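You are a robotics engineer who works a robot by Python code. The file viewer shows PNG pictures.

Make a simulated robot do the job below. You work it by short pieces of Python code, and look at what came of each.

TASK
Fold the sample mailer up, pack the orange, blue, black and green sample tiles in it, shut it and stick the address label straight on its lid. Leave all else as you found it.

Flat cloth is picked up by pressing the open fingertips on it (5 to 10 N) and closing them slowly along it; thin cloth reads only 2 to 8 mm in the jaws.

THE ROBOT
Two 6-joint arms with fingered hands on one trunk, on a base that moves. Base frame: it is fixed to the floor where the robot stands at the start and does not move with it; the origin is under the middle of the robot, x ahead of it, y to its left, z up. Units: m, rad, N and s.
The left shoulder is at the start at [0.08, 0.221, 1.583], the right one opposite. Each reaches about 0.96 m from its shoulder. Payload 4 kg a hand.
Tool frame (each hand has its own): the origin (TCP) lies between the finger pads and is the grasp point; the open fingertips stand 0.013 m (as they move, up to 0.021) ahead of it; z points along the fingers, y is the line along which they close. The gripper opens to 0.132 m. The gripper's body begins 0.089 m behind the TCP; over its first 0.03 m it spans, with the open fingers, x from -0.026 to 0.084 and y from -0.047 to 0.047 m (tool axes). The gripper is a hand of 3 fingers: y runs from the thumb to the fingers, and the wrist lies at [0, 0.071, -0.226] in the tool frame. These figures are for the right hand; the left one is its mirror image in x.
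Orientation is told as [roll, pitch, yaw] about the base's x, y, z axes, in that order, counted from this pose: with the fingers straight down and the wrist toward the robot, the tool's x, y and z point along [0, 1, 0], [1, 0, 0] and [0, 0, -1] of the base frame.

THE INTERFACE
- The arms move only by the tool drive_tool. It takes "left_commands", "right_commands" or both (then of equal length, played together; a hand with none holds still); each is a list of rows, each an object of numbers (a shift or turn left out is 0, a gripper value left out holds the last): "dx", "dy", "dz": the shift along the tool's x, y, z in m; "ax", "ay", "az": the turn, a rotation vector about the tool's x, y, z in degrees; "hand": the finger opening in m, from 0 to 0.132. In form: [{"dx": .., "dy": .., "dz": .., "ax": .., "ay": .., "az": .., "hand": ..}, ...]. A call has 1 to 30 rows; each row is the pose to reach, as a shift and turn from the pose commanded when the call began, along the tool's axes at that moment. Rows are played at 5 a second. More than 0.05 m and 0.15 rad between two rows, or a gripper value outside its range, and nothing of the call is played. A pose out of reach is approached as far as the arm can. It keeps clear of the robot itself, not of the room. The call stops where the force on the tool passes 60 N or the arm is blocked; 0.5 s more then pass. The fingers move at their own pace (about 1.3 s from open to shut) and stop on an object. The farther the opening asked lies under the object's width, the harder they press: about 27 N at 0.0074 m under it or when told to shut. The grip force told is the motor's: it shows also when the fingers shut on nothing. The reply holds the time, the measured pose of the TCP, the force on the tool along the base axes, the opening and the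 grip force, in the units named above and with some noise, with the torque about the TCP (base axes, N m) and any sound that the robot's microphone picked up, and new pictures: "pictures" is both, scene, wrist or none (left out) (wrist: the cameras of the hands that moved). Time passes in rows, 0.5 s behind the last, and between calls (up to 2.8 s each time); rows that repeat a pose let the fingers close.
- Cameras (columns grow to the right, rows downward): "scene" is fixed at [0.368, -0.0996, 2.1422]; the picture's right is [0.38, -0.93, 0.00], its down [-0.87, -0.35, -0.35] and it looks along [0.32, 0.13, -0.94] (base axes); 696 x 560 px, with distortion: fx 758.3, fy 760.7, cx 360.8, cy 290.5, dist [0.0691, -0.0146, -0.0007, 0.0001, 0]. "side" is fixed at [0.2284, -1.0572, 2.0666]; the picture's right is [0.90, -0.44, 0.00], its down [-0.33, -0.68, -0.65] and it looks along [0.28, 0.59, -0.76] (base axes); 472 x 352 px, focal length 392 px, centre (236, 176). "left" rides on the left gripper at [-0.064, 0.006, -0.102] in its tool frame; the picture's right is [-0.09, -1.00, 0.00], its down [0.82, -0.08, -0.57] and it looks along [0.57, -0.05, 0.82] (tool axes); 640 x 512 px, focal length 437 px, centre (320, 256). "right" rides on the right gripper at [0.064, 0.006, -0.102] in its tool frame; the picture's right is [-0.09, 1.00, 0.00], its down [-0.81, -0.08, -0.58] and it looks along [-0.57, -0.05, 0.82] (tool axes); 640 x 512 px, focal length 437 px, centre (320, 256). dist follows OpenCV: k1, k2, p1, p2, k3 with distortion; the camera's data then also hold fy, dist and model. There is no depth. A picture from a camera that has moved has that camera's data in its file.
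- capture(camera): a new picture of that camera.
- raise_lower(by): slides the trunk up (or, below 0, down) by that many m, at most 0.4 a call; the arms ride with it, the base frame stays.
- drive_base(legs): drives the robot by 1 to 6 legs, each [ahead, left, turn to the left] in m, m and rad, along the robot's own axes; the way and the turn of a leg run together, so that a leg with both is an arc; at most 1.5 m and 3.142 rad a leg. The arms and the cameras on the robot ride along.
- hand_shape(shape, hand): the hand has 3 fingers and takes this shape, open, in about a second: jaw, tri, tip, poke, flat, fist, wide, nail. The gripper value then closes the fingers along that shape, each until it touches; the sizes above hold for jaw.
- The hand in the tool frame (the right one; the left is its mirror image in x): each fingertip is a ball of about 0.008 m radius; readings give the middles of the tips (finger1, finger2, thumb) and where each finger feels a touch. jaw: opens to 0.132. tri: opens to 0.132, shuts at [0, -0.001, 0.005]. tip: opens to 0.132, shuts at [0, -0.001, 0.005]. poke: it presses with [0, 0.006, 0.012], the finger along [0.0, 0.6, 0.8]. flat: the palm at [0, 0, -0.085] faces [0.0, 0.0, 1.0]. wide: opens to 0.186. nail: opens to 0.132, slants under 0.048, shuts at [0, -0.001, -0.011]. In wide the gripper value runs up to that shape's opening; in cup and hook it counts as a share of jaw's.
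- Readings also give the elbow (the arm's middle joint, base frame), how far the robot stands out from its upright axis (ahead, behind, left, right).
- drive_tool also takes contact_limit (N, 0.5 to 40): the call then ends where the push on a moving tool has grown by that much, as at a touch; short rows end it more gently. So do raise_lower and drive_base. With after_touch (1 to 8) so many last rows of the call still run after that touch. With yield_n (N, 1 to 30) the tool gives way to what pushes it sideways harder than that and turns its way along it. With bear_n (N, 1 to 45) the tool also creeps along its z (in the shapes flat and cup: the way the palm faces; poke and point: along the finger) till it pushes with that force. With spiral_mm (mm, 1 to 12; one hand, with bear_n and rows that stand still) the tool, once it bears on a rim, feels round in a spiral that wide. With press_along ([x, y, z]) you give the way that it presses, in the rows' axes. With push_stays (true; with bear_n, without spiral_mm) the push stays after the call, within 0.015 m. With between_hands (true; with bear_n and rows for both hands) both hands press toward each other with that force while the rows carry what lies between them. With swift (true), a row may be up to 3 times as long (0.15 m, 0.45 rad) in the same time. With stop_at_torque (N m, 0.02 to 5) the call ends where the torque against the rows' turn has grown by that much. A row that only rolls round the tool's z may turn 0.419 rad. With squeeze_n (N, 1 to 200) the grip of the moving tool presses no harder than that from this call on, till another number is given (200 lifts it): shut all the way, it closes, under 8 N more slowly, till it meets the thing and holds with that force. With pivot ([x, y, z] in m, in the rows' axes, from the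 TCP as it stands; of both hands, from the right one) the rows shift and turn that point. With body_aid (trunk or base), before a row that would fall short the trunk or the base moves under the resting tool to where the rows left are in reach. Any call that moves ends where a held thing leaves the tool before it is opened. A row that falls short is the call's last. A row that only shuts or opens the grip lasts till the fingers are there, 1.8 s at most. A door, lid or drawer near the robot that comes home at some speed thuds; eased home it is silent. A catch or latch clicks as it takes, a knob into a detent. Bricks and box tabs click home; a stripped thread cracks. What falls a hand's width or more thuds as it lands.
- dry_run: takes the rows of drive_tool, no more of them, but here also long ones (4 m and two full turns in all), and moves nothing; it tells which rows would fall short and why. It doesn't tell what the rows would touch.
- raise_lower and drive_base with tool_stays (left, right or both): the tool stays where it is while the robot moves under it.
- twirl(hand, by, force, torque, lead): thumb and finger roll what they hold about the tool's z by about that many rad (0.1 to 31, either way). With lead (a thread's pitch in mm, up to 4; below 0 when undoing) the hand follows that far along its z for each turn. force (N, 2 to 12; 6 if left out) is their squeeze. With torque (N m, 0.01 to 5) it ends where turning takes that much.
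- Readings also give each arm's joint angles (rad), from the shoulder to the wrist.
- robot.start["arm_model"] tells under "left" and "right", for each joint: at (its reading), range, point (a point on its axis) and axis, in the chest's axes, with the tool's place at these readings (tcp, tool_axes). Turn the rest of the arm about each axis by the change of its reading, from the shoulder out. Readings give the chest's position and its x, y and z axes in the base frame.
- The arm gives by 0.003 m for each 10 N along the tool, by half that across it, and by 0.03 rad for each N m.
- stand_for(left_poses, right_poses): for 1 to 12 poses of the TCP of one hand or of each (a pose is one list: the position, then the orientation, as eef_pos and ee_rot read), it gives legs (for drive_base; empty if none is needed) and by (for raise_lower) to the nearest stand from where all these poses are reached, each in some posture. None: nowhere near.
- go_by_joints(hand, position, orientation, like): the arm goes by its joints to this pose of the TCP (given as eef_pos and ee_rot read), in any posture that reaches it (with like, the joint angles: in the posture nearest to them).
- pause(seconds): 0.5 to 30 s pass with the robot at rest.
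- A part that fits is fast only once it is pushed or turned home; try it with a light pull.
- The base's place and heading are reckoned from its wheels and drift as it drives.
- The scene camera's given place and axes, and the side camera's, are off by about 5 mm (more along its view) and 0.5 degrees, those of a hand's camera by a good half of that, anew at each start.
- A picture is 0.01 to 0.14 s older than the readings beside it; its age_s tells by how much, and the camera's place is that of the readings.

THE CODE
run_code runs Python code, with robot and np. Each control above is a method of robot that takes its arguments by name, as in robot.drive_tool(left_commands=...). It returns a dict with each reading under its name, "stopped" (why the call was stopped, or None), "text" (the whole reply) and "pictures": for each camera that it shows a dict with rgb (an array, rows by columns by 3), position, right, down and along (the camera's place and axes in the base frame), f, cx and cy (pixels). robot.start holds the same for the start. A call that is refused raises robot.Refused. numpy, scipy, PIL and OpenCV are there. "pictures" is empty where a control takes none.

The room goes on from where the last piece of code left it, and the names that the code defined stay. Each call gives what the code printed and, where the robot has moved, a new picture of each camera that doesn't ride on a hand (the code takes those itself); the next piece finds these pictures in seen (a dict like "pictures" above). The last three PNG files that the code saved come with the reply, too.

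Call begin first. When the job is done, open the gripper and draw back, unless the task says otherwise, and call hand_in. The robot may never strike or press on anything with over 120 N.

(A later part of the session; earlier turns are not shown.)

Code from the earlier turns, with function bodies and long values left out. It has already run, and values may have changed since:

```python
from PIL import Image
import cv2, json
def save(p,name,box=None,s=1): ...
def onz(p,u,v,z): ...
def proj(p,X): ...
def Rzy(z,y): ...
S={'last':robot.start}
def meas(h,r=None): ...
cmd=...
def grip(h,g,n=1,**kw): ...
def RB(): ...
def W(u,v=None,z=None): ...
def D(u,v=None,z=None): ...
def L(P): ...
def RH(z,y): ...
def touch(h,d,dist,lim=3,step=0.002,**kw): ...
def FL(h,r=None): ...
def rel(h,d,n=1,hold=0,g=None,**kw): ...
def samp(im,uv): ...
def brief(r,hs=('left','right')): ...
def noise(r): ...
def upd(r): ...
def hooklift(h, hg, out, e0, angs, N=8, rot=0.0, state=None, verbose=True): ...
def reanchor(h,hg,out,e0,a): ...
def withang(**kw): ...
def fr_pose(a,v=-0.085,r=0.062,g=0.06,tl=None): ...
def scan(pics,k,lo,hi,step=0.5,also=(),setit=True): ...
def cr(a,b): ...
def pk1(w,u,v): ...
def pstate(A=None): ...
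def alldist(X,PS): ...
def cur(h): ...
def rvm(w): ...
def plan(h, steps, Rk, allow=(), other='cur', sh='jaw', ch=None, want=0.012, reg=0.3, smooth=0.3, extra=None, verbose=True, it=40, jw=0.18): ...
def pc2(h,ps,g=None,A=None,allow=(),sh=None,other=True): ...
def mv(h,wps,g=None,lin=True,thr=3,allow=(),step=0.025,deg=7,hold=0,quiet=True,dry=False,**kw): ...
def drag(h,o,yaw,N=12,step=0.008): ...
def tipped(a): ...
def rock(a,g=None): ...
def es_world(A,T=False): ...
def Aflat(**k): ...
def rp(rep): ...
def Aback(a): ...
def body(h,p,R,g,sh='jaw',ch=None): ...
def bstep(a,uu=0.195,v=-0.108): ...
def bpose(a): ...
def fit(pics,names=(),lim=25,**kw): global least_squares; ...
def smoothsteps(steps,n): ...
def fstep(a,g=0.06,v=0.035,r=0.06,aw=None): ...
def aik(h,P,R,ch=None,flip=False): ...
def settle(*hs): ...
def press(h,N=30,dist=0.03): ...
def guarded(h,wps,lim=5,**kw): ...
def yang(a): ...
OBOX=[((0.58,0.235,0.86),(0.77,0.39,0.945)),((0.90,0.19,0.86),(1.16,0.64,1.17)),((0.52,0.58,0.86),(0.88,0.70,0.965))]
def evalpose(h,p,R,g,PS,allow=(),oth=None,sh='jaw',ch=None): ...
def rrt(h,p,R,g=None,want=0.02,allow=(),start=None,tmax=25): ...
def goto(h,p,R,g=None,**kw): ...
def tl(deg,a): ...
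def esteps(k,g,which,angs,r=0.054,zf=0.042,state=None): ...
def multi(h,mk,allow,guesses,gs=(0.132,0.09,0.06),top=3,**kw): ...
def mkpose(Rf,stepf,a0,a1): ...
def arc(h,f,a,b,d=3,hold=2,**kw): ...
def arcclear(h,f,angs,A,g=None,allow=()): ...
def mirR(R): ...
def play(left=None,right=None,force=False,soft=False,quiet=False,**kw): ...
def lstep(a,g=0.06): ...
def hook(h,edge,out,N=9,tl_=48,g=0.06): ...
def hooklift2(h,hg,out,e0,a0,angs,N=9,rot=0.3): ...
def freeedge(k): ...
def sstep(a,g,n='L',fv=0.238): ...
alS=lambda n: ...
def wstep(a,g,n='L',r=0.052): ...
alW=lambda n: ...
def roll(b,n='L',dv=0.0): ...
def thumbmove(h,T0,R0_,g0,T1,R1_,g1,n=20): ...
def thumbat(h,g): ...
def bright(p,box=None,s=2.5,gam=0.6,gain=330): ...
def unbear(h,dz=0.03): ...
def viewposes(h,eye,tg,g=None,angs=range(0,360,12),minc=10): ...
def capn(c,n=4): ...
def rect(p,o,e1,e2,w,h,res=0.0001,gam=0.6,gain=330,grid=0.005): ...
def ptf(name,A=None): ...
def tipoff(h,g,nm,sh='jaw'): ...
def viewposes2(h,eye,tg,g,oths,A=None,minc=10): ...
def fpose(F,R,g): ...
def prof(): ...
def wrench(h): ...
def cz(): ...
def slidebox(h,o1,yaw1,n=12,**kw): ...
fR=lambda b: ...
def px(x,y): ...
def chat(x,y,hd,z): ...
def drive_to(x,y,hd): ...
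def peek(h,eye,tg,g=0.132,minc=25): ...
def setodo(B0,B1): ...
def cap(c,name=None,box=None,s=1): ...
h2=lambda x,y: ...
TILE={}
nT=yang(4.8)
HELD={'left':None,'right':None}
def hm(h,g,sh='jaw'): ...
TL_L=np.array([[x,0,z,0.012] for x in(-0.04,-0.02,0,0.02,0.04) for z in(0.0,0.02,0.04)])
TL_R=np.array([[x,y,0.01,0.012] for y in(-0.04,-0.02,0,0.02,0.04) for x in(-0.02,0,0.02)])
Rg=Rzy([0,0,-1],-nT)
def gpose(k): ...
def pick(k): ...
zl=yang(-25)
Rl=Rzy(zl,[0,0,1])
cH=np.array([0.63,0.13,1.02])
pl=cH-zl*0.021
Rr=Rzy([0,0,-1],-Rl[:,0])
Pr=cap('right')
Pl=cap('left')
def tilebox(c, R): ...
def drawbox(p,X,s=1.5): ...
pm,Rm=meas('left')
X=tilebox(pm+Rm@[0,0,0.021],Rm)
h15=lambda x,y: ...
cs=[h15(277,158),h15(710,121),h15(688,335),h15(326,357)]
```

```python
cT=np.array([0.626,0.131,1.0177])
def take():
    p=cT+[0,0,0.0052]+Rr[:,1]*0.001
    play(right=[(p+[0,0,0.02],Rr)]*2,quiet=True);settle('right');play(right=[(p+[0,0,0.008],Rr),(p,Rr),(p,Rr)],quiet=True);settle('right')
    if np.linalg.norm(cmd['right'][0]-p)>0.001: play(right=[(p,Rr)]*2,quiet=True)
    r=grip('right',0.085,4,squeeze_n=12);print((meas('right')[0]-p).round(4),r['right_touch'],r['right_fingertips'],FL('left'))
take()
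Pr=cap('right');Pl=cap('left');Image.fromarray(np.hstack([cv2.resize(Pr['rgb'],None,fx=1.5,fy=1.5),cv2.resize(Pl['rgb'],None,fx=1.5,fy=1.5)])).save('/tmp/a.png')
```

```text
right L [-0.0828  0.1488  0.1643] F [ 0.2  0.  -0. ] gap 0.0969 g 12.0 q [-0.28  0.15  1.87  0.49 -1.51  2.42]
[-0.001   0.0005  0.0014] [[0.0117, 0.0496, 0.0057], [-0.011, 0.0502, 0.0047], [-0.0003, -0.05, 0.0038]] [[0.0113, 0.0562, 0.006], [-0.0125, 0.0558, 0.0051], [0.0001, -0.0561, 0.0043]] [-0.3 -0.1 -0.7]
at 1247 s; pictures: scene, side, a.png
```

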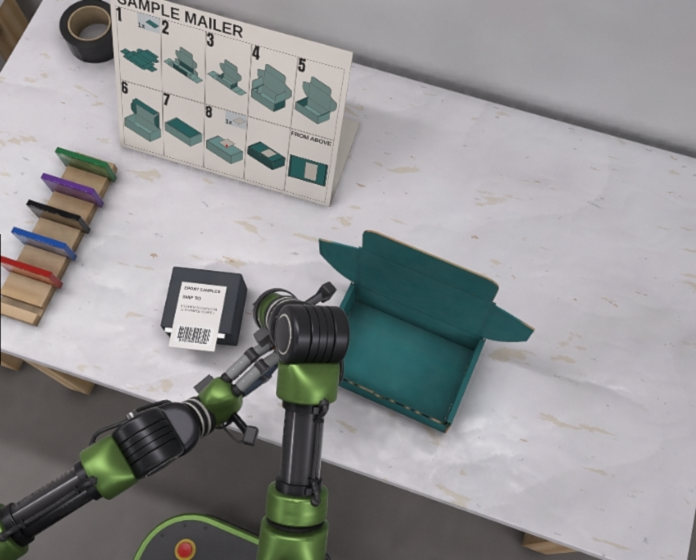

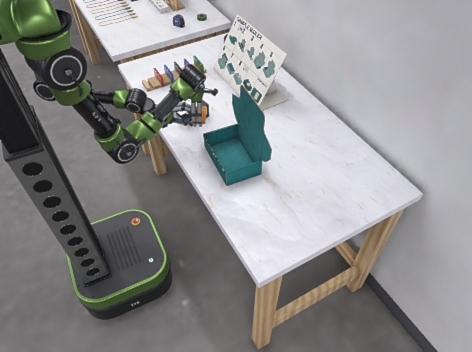

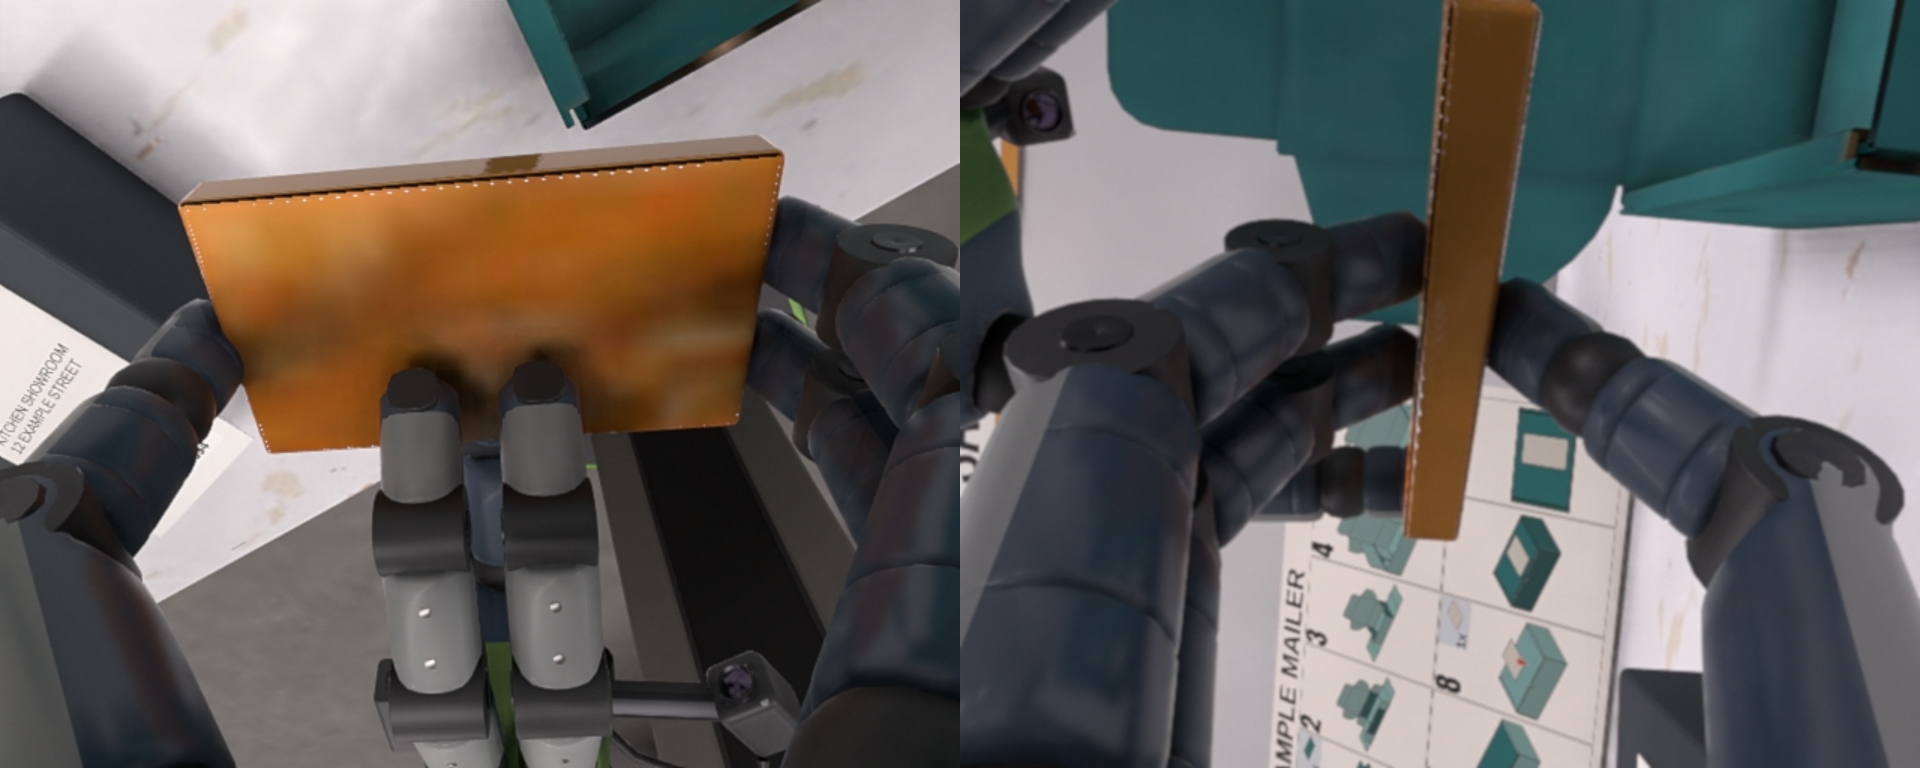

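```python
def letgo():
    grip('left',0.03,2,quiet=True);settle('left');HELD['left']=None;HELD['right']=TL_R
    play(left=[(cmd['left'][0]-zl*d,cmd['left'][1]) for d in (0.02,0.045,0.07)],quiet=True)
    print(wrench('right'),S['last']['right_touch'])
def place(n,u=-0.006):
    Rp=RH([0,0,-1],[0,-1,0]);settle('right')
    goto('right',W(u-0.012,0,0.125),Rp)
    z=0.002+0.010*n+0.0105
    mv('right',[(W(u-0.012,0,0.10),Rp),(W(u,0,z+0.03),Rp),(W(u,0,z+0.012),Rp)],allow=[(['base','table'],None,0.03)],hold=1,thr=2);settle('right')
    play(right=[(W(u,0,z+0.008),Rp)]*2,quiet=True)
    r=touch('right',[0,0,-1],0.018,lim=2.0,quiet=True);print(L(meas('right')[0]),z,r['stopped'],r['right_touch'])
    if not r['stopped']: raise Exception('no touch')
    cap('right','/tmp/b.png',None,1.3)
    grip('right',0.112,2,quiet=True);HELD['right']=None;settle('right')
    mv('right',[(cmd['right'][0]+D(0,0,0.025),Rp),(W(u-0.015,0,0.13),Rp)],allow=[(['base','table'],None,0.03)],thr=2);settle('right')
letgo()
print(evalpose('right',W(-0.006,0,0.0125),RH([0,0,-1],[0,-1,0]),0.112,pstate(),[(['base','table'],None,0.03)])[1::2])
place(0)
cap('right','/tmp/a.png',None,1.3)
```

```text
(array([-0.5, -0. ,  0.2]), array([ 0.0303, -0.0195,  0.01  ])) [[0.0123, 0.0501, 0.0051], [-0.0103, 0.0497, 0.005], [-0.0001, -0.05, 0.0029]]
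((-8.4, 'lid', 'cam'), array([1.7816, 1.5256, 1.2209, 0.8422, 2.163 , 0.4793, 1.5252]))
Traceback (most recent call last):
  File "code159", line 18, in <module>
    place(0)
    ~~~~~^^^
  File "code159", line 9, in place
    mv('right',[(W(u-0.012,0,0.10),Rp),(W(u,0,z+0.03),Rp),(W(u,0,z+0.012),Rp)],allow=[(['base','table'],None,0.03)],hold=1,thr=2);settle('right')
    ~~^^^^^^^^^^^^^^^^^^^^^^^^^^^^^^^^^^^^^^^^^^^^^^^^^^^^^^^^^^^^^^^^^^^^^^^^^^^^^^^^^^^^^^^^^^^^^^^^^^^^^^^^^^^^^^^^^^^^^^^^^^^
  File "code41", line 20, in mv
    if c[0]<thr: raise Exception('clearance %s of %d'%(c,len(ps)))
                 ^^^^^^^^^^^^^^^^^^^^^^^^^^^^^^^^^^^^^^^^^^^^^^^^^
Exception: clearance (-8.0, 'lid', 'cam', 5) of 7
at 1255 s; pictures: scene, side
```

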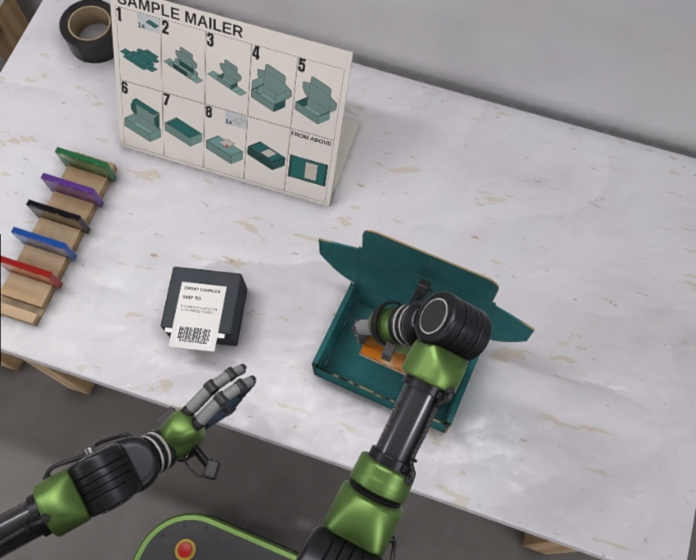

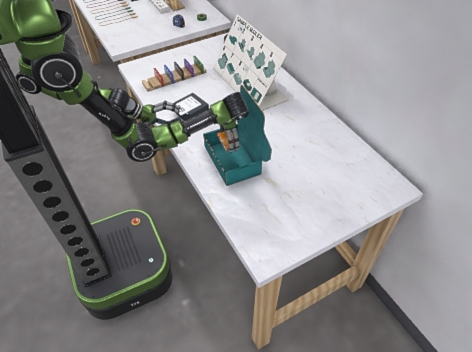

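```python
def place(n,u=0.008):
    Rp=RH([0,0,-1],[0,1,0]);settle('right')
    goto('right',W(u-0.012,0,0.125),Rp)
    z=0.002+0.010*n+0.0105
    mv('right',[(W(u-0.012,0,0.10),Rp),(W(u,0,z+0.03),Rp),(W(u,0,z+0.012),Rp)],allow=[(['base','table'],None,0.03)],hold=1,thr=2);settle('right')
    play(right=[(W(u,0,z+0.008),Rp)]*2,quiet=True)
    r=touch('right',[0,0,-1],0.018,lim=2.0,quiet=True);print(L(meas('right')[0]),z,r['stopped'],r['right_touch'])
    if not r['stopped']: raise Exception('no touch')
    cap('right','/tmp/b.png',None,1.3)
    grip('right',0.112,2,quiet=True);HELD['right']=None;settle('right')
    mv('right',[(cmd['right'][0]+D(0,0,0.025),Rp),(W(u-0.015,0,0.13),Rp)],allow=[(['base','table'],None,0.03)],thr=2);settle('right')
Rp=RH([0,0,-1],[0,1,0])
for z in (0.0125,0.125): print(evalpose('right',W(0.008,0,z),Rp,0.112,pstate(),[(['base','table'],None,0.03)],body('left',*cur('left'))[:2])[1::2])
rel('right',[-0.03,0,0.0],2,1);settle('right')
place(0)
cap('right','/tmp/a.png',None,1.3)
```

```text
((17.7, 'tuck', 'body'), array([1.6839, 1.6151, 1.2485, 0.6106, 2.1858, 0.4   , 1.6923]))
((36.6, 'tuck', 'body'), array([1.6838, 1.5871, 1.2006, 1.2238, 2.1475, 0.1334, 1.4682]))
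Traceback (most recent call last):
  File "code160", line 15, in <module>
    place(0)
    ~~~~~^^^
  File "code160", line 3, in place
    goto('right',W(u-0.012,0,0.125),Rp)
    ~~~~^^^^^^^^^^^^^^^^^^^^^^^^^^^^^^^
  File "code65", line 67, in goto
    play(**{h:rrt(h,p,R,**kw)},quiet=True)
              ~~~^^^^^^^^^^^^
  File "code65", line 50, in rrt
    if path is None: raise Exception('no path; start %s goal %s'%(e0[1],e1[1]))
                     ^^^^^^^^^^^^^^^^^^^^^^^^^^^^^^^^^^^^^^^^^^^^^^^^^^^^^^^^^^
Exception: no path; start (24.8, 'front', 'held') goal (46.6, 'tuck', 'body')
at 1258 s; pictures: scene, side
```

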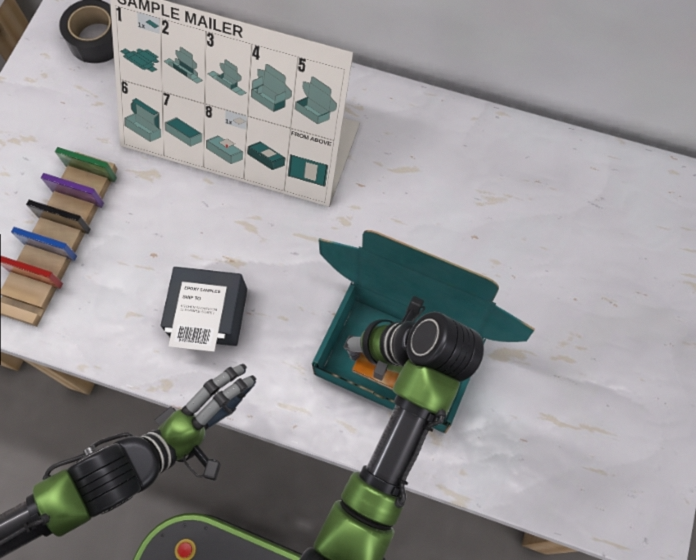

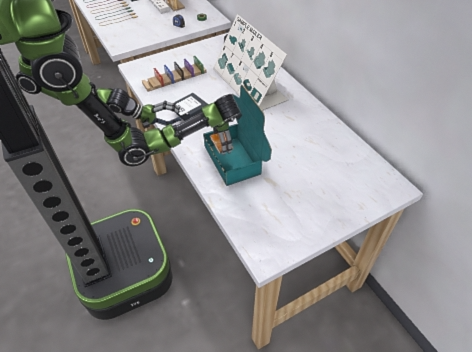

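```python
def rollover():
    ws=[]
    for t,a in ((25,-90),(45,-60),(55,-30),(58,0),(55,30),(45,60),(25,90)):
        z=np.array([np.sin(np.radians(t)),0,-np.cos(np.radians(t))]);up=np.array([np.cos(np.radians(t)),0,np.sin(np.radians(t))])
        y=up*np.cos(np.radians(a))+np.array([0,1,0])*np.sin(np.radians(a));ws.append((W(-0.04,0,0.15),RH(z,y)))
    return ws
ws=rollover();oth=body('left',*cur('left'))[:2]
for p,R in ws: print(evalpose('right',p,R,0.097,pstate(),(),oth)[1::2])
mv('right',ws+[(W(-0.004,0,0.125),Rp)],dry=True)
```

```text
((46.2, 'front', 'held'), array([1.769 , 1.1733, 0.5739, 0.6505, 2.1404, 0.4549, 1.5157]))
((29.5, 'front', 'held'), array([1.7904, 1.0574, 0.3894, 0.5856, 2.2575, 0.4772, 2.1449]))
((22.2, 'front', 'thtip'), array([1.8666, 1.0147, 0.3392, 0.5583, 2.548 , 0.4783, 2.5567]))
((14.2, 'front', 'th2'), array([1.7569, 1.0129, 0.3454, 0.5566, 2.8166, 0.4466, 2.8564]))
((22.2, 'front', 'thtip'), array([1.6546, 1.0429, 0.373 , 0.5858, 2.4637, 0.3781, 2.8227]))
((29.5, 'front', 'held'), array([1.5952, 1.1032, 0.4205, 0.633 , 2.181 , 0.319 , 2.3582]))
((46.2, 'front', 'held'), array([1.603 , 1.2198, 0.5587, 0.7047, 2.0639, 0.2992, 1.6906]))
(14.5, 'front', 'th2', 19) (0, (0.12, 39, array([-0.19,  0.4 ,  0.  ,  1.39, -0.72, -1.89, -1.54])), array([-0.19,  0.4 ,  0.  ,  1.39, -0.72, -1.89, -1.54]))
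at 1258 s; pictures: none, as the robot has not moved
```

```python
mv('right',ws+[(W(-0.004,0,0.125),Rp)],deg=5);print(S['last']['right_touch'])
place(0)
cap('right','/tmp/a.png',None,1.3)
```

```text
[[0.0117, 0.0501, 0.0043], [-0.0116, 0.0494, 0.0045], [0.0, -0.0499, 0.0029]]
[ 0.0078 -0.0003  0.017 ] 0.0125 stopped in row 4 (right hand): the force on the tool changed by as much as was asked; the commanded pose now lies on the row's line, as far along as the tool got [[0.0114, 0.0512, 0.0072], [-0.0111, 0.0499, 0.0049], [-0.0004, -0.0496, 0.0024]]
at 1279 s; pictures: scene, side, b.png, a.png
```

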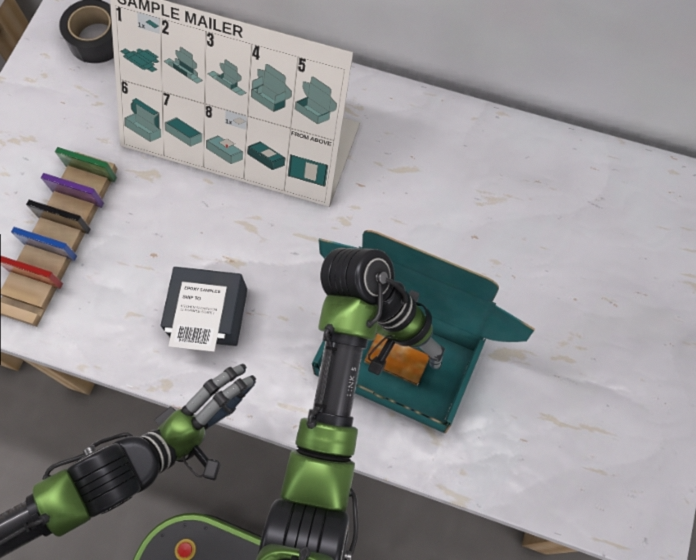

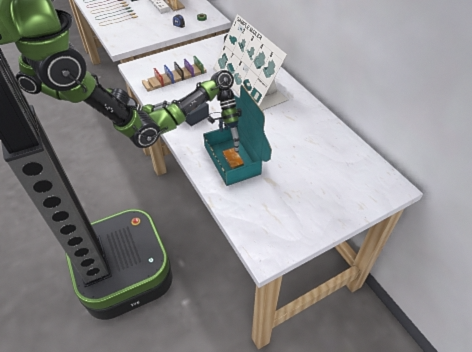

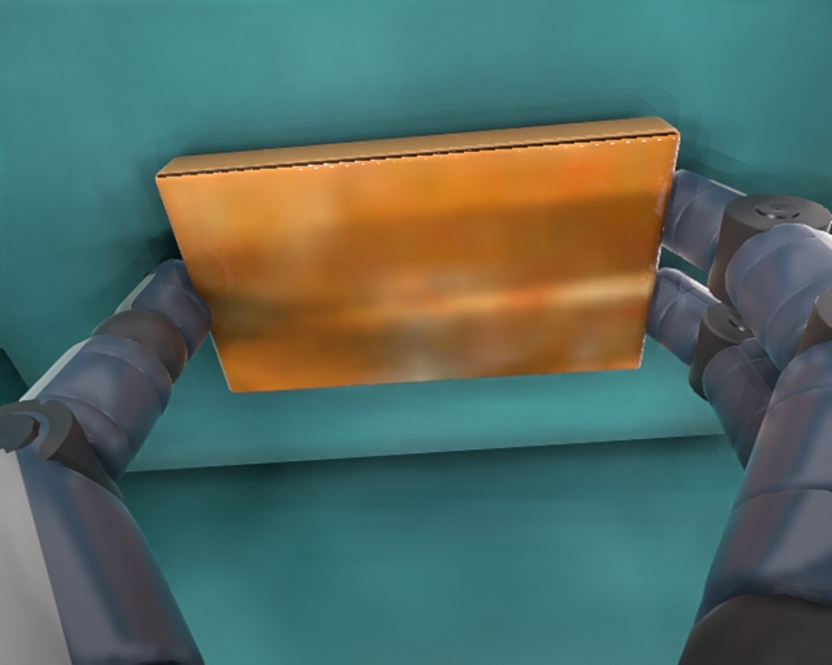

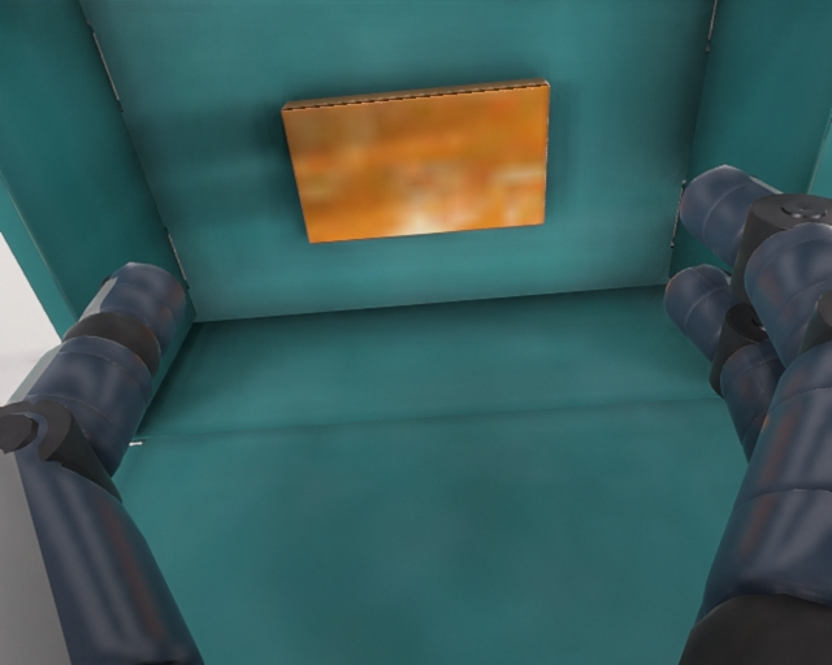

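```python
def fetch(k):
    p=gpose(k);goto('left',p+[0,0,0.05],Rg,0.021)
    play(left=[(p+[0,0,0.035],Rg)]*2,quiet=True);cap('left','/tmp/c.png')
    pick(k)
    grip('left',0.0,1,quiet=True,squeeze_n=18)
    mv('right',rollover()[::-1],deg=7);settle('right')
    goto('left',pl,Rl)
    goto('right',cH+[0,0,0.05],Rr,0.12)
    take()
    Pr=cap('right');Pl=cap('left');Image.fromarray(np.hstack([Pr['rgb'],Pl['rgb']])).save('/tmp/a.png')
fetch('blue')
```

```text
left L [-0.0678  0.6483  0.0563] F [ 0.   0.1 -0.1] gap 0.0081 g 13.0 q [ 0.52  0.22  1.46  0.33 -1.06  2.61]
[ 0.0005 -0.0012  0.0019] [[-0.012, 0.0063, 0.0049], [0.0105, 0.0056, 0.0047], [-0.0001, -0.0063, 0.004]]
(array([-0.1, -0.1, -1. ]), array([-0.0193, -0.0403,  0.02  ])) 0.0082 13.1
  right L [-0.0814  0.1495  0.1621] F [-0.6 -1.1 -0.2] gap 0.0958 g 11.7 q [-0.28  0.16  1.86  0.49 -1.5   2.4 ]
[ 0.0005  0.0012 -0.0008] [[0.011, 0.0513, 0.0059], [-0.0117, 0.0519, 0.0058], [0.0002, -0.0488, 0.004]] [[0.0124, 0.0571, 0.0054], [-0.0116, 0.058, 0.0053], [-0.0001, -0.0552, 0.0038]] [ 0.4  1.3 -0.4]
at 1334 s; pictures: scene, side, c.png, a.png
```

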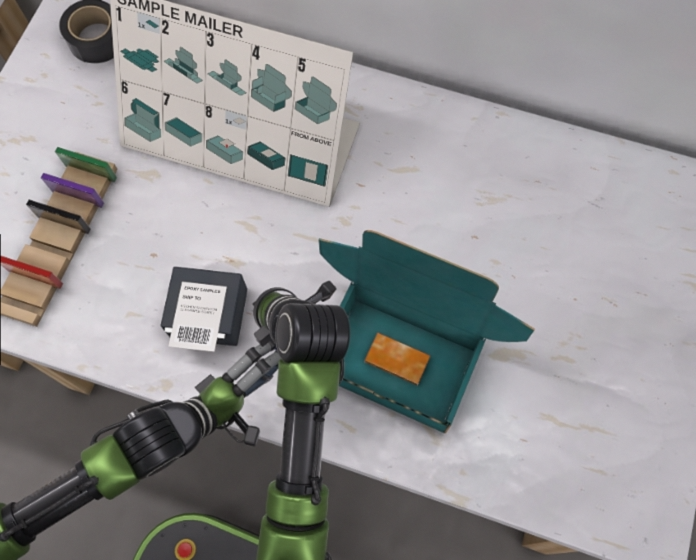

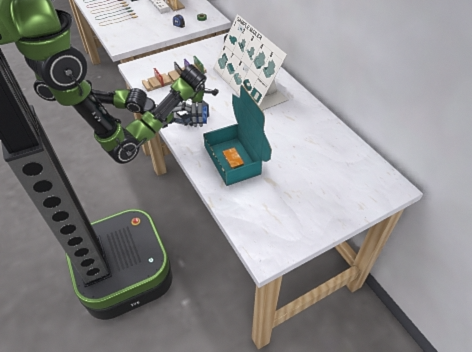

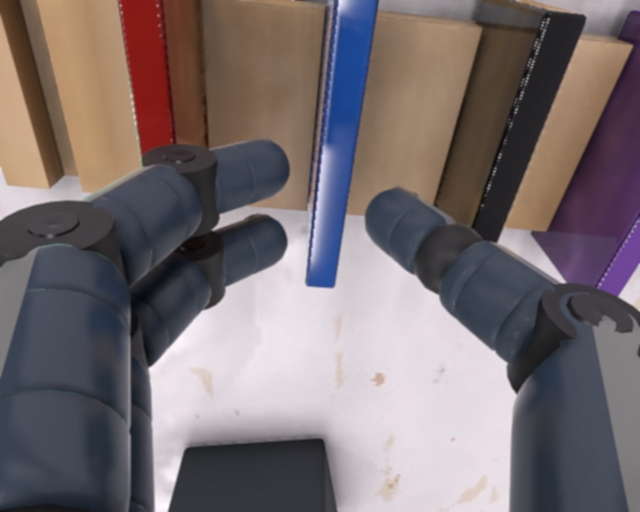

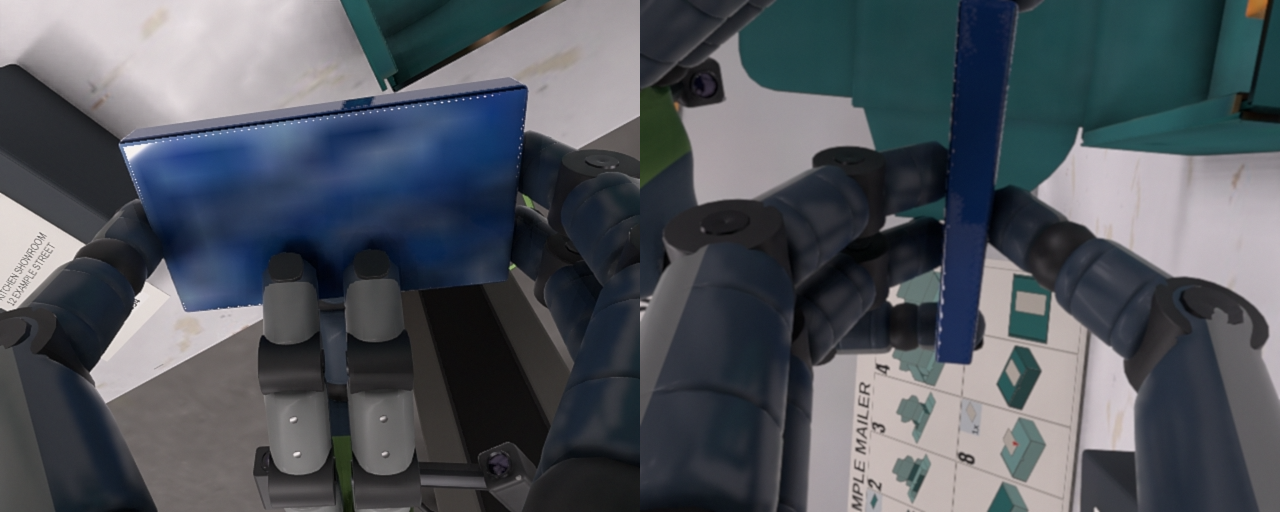

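```python
def deliver(n):
    letgo();settle('right')
    goto('right',W(-0.048,0,0.135),RH([0,0,-1],[0,-1,0]))
    mv('right',rollover()+[(W(-0.004,0,0.125),Rp)],deg=5);print(S['last']['right_touch'])
    place(n);cap('right','/tmp/b.png')
deliver(1)
fetch('black')
```

```text
(array([0.2, 0.1, 0.2]), array([ 0.0398,  0.0107, -0.02  ])) [[0.0107, 0.0499, 0.0064], [-0.0119, 0.052, 0.0052], [0.0005, -0.0494, 0.0038]]
[[0.0115, 0.0504, 0.0055], [-0.0114, 0.0509, 0.0047], [0.0003, -0.0499, 0.0051]]
[ 0.0065 -0.      0.0229] 0.0225 stopped in row 6 (right hand): the force on the tool changed by as much as was asked; the commanded pose now lies on the row's line, as far along as the tool got [[0.0107, 0.0498, 0.006], [-0.0117, 0.0501, 0.0049], [0.0007, -0.05, 0.0045]]
  left L [-0.0135  0.6559  0.0543] F [ 0.1 -0.1  0.1] gap 0.0084 g 12.9 q [ 0.48  0.36  1.26  0.32 -0.99  2.64]
[ 0.      0.0011 -0.0008] [[-0.0102, 0.0056, 0.0053], [0.0118, 0.0067, 0.0054], [-0.0004, -0.006, 0.0039]]
(array([-0.2, -0.1, -0.5]), array([-0.0198, -0.0103, -0.02  ])) 0.0076 13.6
  right L [-0.0822  0.1479  0.1625] F [-0.3 -0.2  0. ] gap 0.0947 g 12.7 q [-0.28  0.15  1.86  0.5  -1.5   2.41]
[-0.0004 -0.0004 -0.0004] [[0.0113, 0.05, 0.0046], [-0.0121, 0.0498, 0.005], [0.0002, -0.0502, 0.004]] [[0.0123, 0.0566, 0.0045], [-0.0123, 0.0549, 0.006], [0.0003, -0.055, 0.0032]] [-0.1  0.1 -0.5]
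at 1420 s; pictures: scene, side, b.png, c.png, a.png
```

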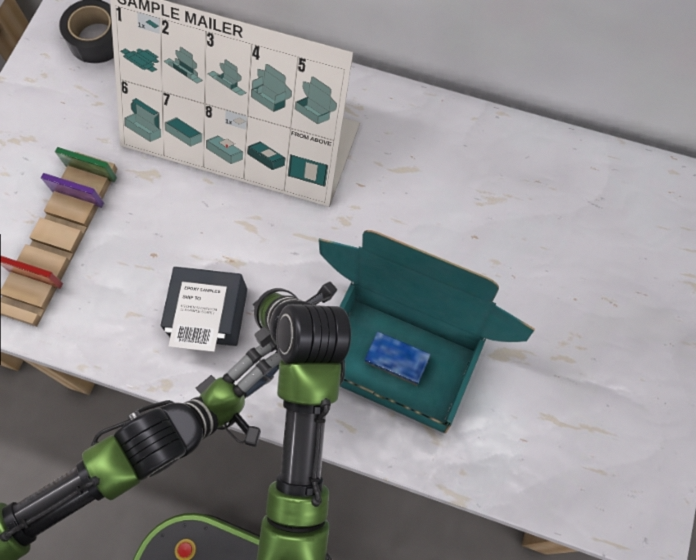

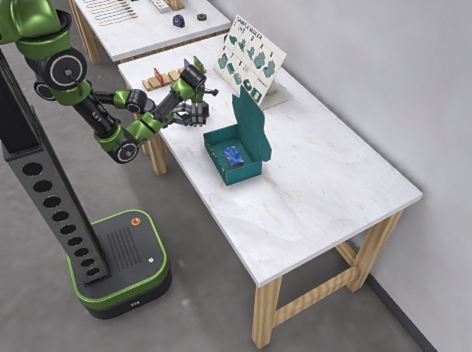

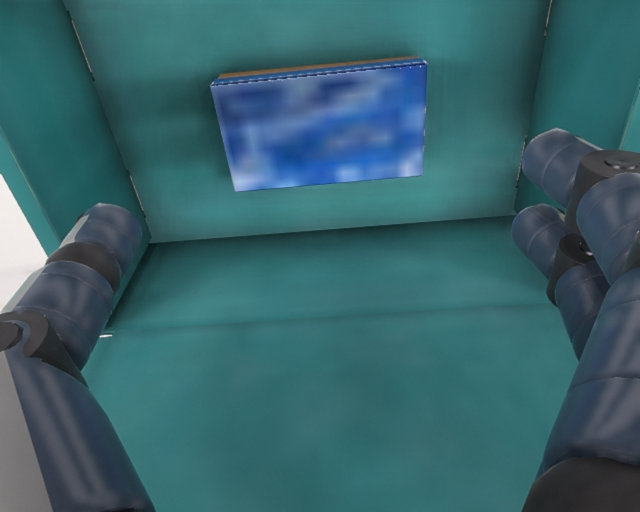

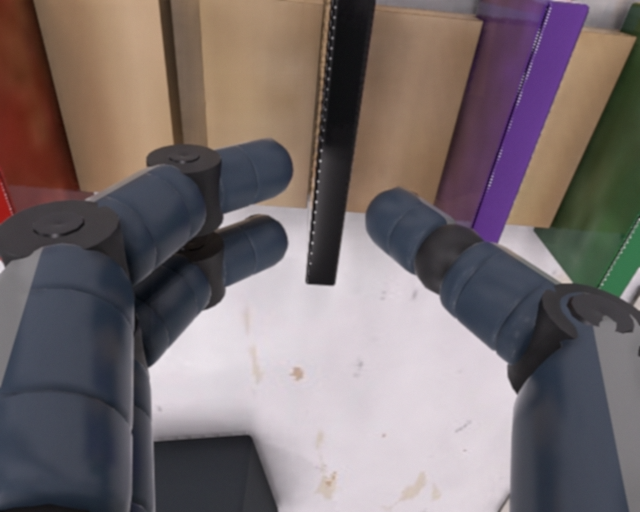

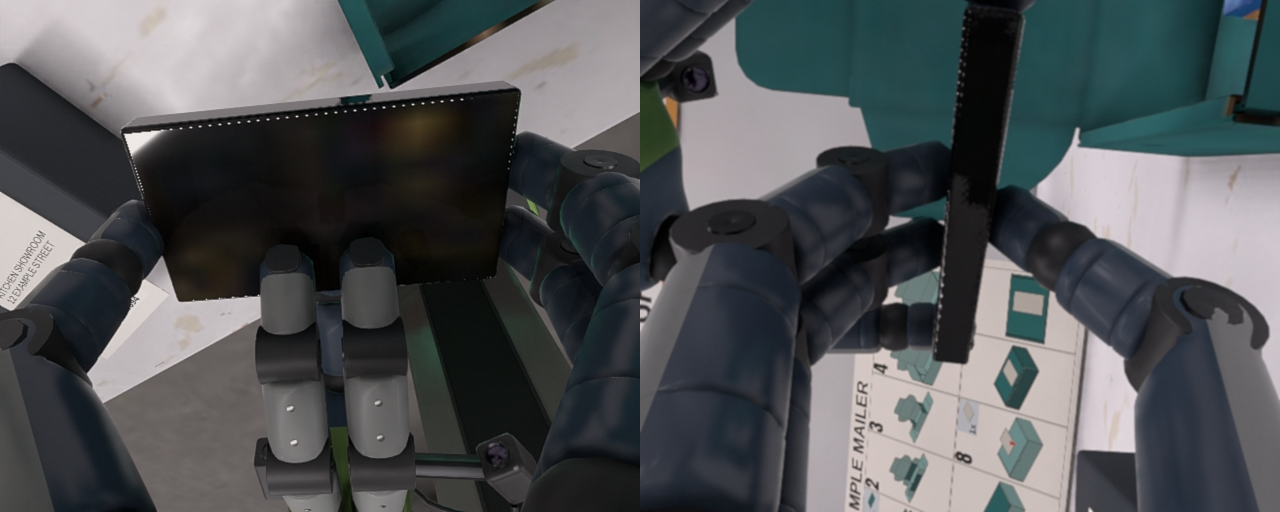

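```python
deliver(2)
print(evalpose('left',gpose('green')+[0,0,0.05],Rg,0.021,pstate())[1::2])
fetch('green')
```

```text
(array([-0. ,  0. ,  0.3]), array([ 0.0003, -0.02  , -0.04  ])) [[0.0109, 0.0502, 0.0053], [-0.0121, 0.0501, 0.0049], [-0.0002, -0.0497, 0.0037]]
[[0.011, 0.0501, 0.0048], [-0.0119, 0.0501, 0.0054], [-0.0002, -0.0497, 0.0038]]
[0.0079 0.0003 0.0374] 0.0325 stopped in row 4 (right hand): the force on the tool changed by as much as was asked; the commanded pose now lies on the row's line, as far along as the tool got [[0.0109, 0.0501, 0.0052], [-0.0125, 0.0501, 0.0053], [-0.0001, -0.0504, 0.0037]]
((16.3, 'ob2', 'f1tip'), array([1.4639, 1.429 , 1.9702, 0.336 , 2.5738, 1.147 , 0.3208]))
  left L [0.0959 0.6664 0.0535] F [0.2 0.2 0.3] gap 0.0093 g 13.1 q [ 0.41  0.79  0.53  0.36 -0.69  2.58]
[-0.0005  0.0005 -0.0008] [[-0.0118, 0.0076, 0.0044], [0.012, 0.0063, 0.0039], [-0.0004, -0.0049, 0.0038]]
(array([ 0.1,  0.2, -0.8]), array([0.04  , 0.0007, 0.03  ])) 0.0101 13.0
  right L [-0.0811  0.1492  0.1619] F [0.1 0.1 0. ] gap 0.0955 g 12.3 q [-0.28  0.16  1.86  0.49 -1.5   2.41]
[ 0.0007  0.0009 -0.001 ] [[0.0115, 0.0501, 0.0052], [-0.0119, 0.0499, 0.006], [0.0001, -0.05, 0.0041]] [[0.0128, 0.0559, 0.0049], [-0.0114, 0.0567, 0.0061], [0.0007, -0.0563, 0.005]] [-0.4 -0.4 -0.7]
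at 1507 s; pictures: scene, side, b.png, c.png, a.png
```

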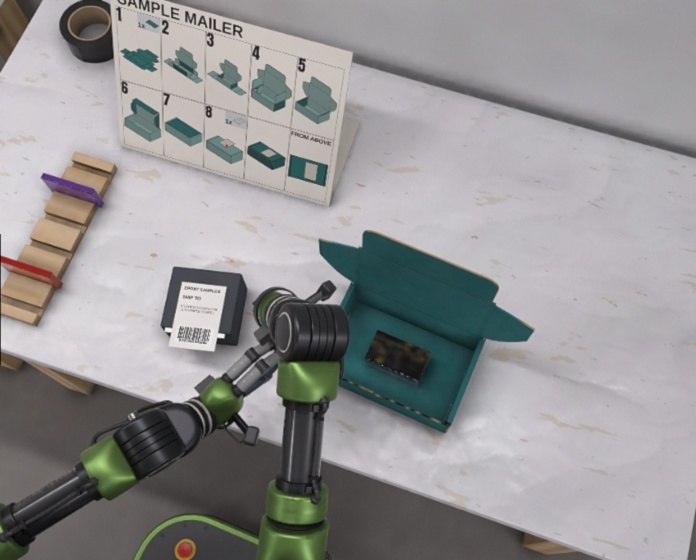

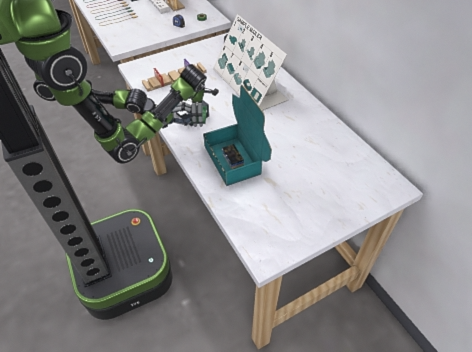

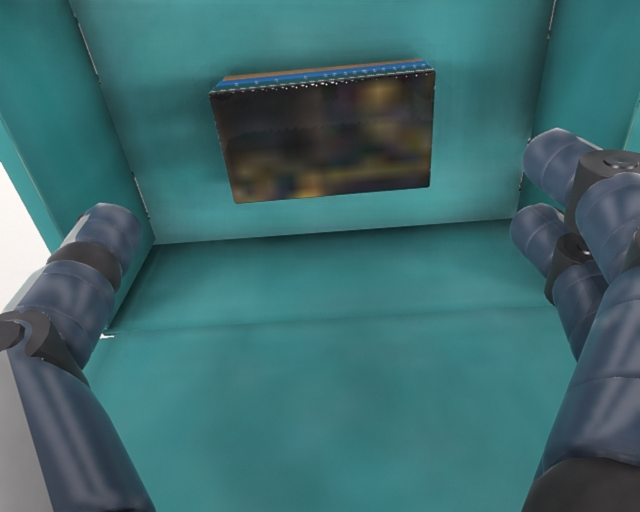

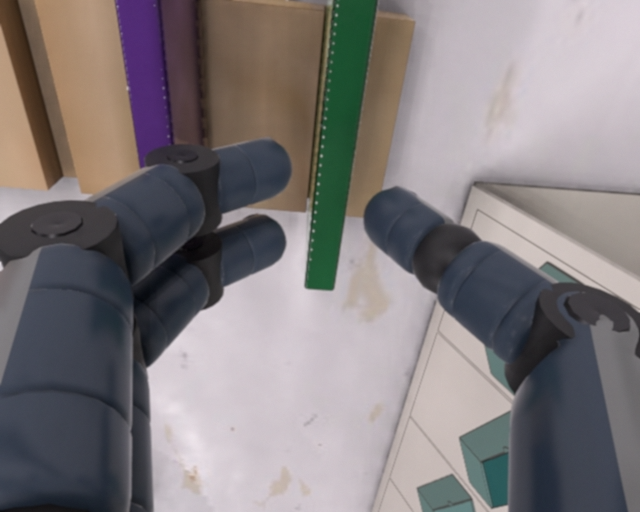

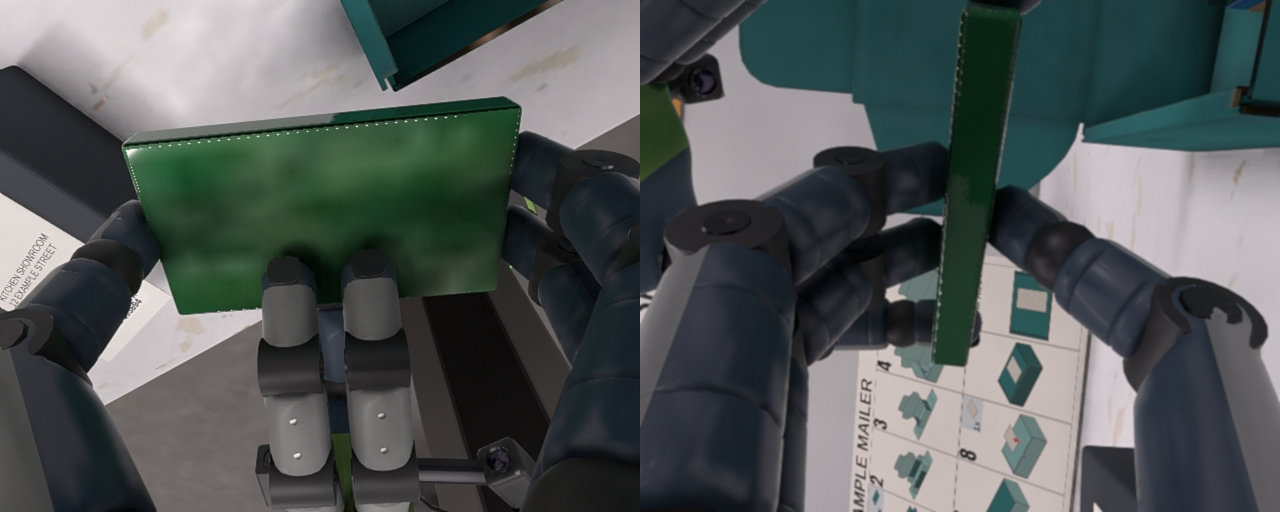

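```python
deliver(3)
C1=peek('left',L(np.array([0.70,0.42,1.12])),L(np.array([0.96,0.42,0.96])),minc=25)
save(C1,'/tmp/a.png',None,2)
```

```text
(array([-0.1, -0.3, -0.3]), array([ 0.0003, -0.02  ,  0.04  ])) [[0.0102, 0.0494, 0.0051], [-0.0126, 0.0498, 0.0068], [0.0004, -0.05, 0.0038]]
[[0.0122, 0.0504, 0.0049], [-0.0115, 0.0505, 0.0061], [-0.0005, -0.0492, 0.0041]]
[ 0.0056 -0.0027  0.0476] 0.0425 stopped in row 5 (right hand): the force on the tool changed by as much as was asked; the commanded pose now lies on the row's line, as far along as the tool got [[0.0108, 0.051, 0.0046], [-0.0118, 0.0512, 0.0064], [0.0001, -0.0494, 0.004]]
at 1546 s; pictures: scene, side, b.png, a.png
```

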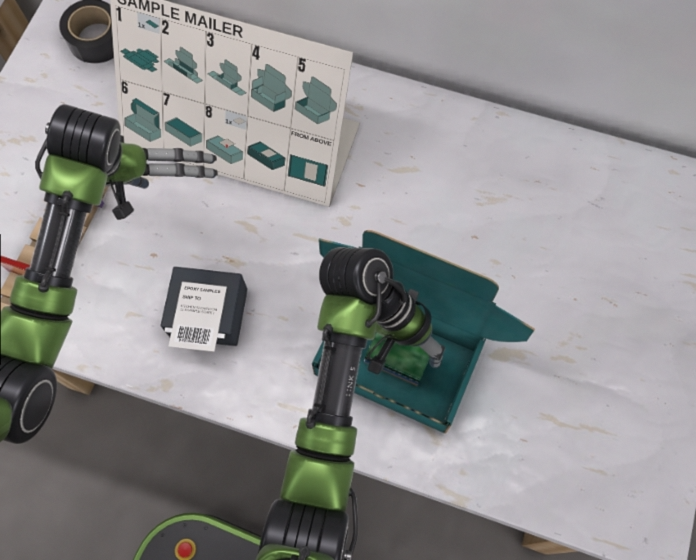

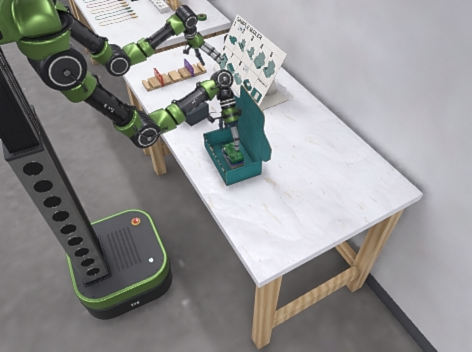

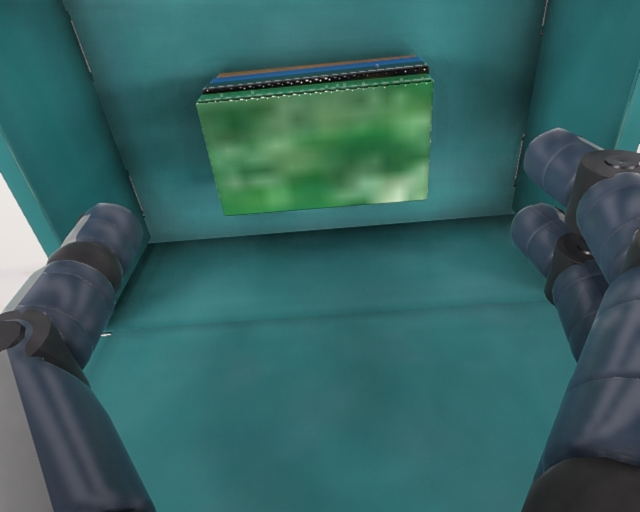

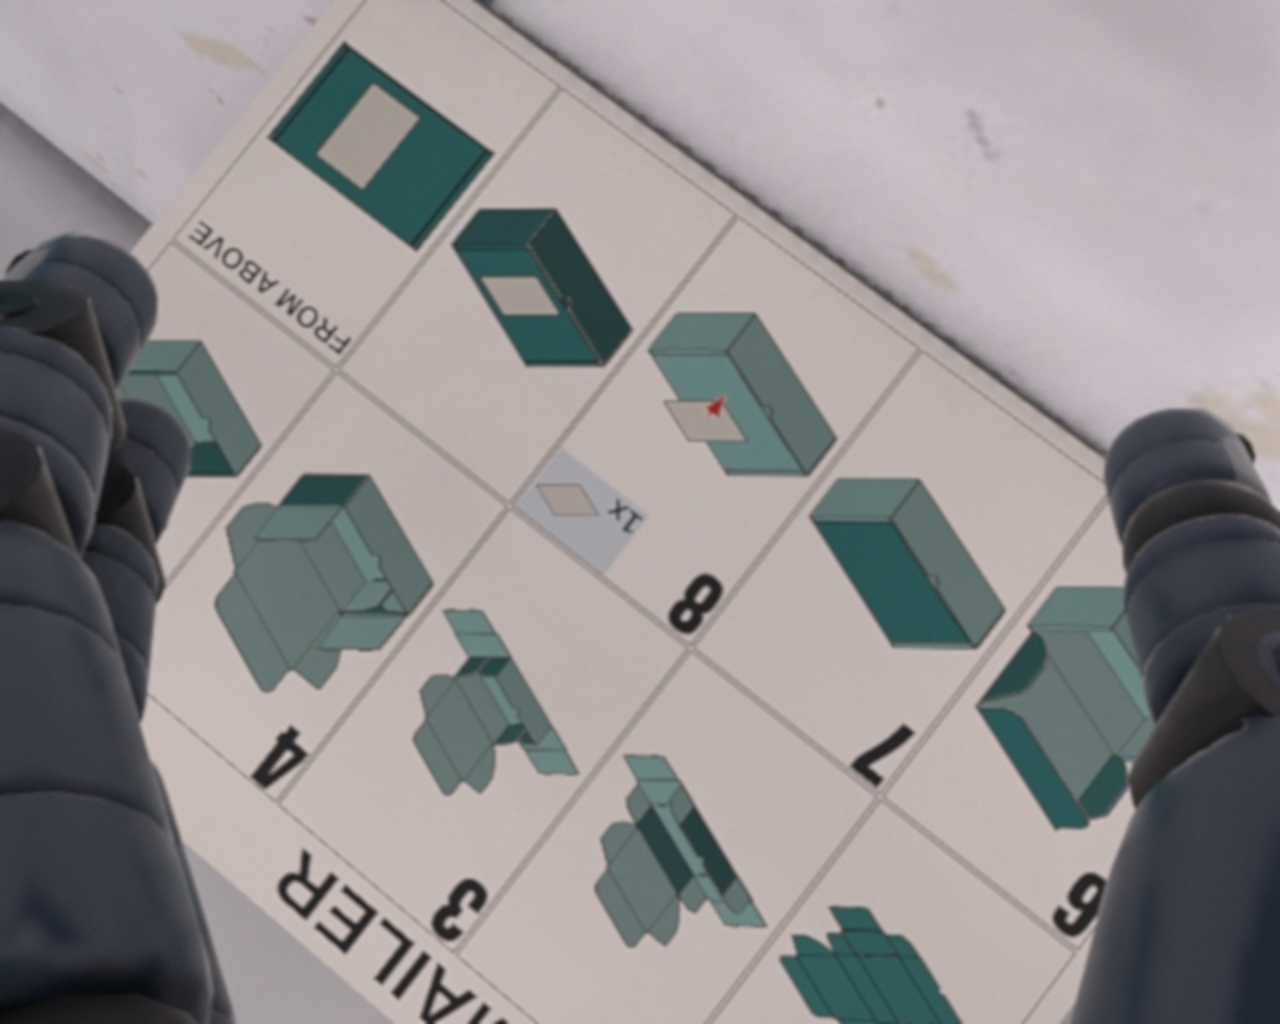

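```python
Hh=cv2.getPerspectiveTransform(np.float32([(271,136),(417,249),(493,152),(346,43)]),np.float32([(0.0771,-0.1203),(0.0771,0.1203),(-0.0771,0.1203),(-0.0771,-0.1203)]))
q=cv2.perspectiveTransform(np.float32([[(373,84),(418,117),(364,189),(317,154)]]),Hh)[0];print(q,q.mean(0))
OBOX.append((tuple(W(-0.025,-0.052,0)*[1,1,0]+[0,0,0.86]),tuple(W(0.04,0.052,0.045))))
D1=peek('left',L(np.array([0.60,0.33,1.13])),L(np.array([0.655,0.32,0.935])),minc=25)
D2=peek('left',L(np.array([0.47,0.43,1.0])),L(np.array([0.62,0.32,0.93])),minc=20)
save(D1,'/tmp/a.png',None,2);save(D2,'/tmp/b.png',None,2)
```

```text
[[-0.0553 -0.0574]
 [-0.0559  0.0162]
 [ 0.0582  0.0194]
 [ 0.0594 -0.0574]] [ 0.0016 -0.0198]
at 1557 s; pictures: scene, side, a.png, b.png
```

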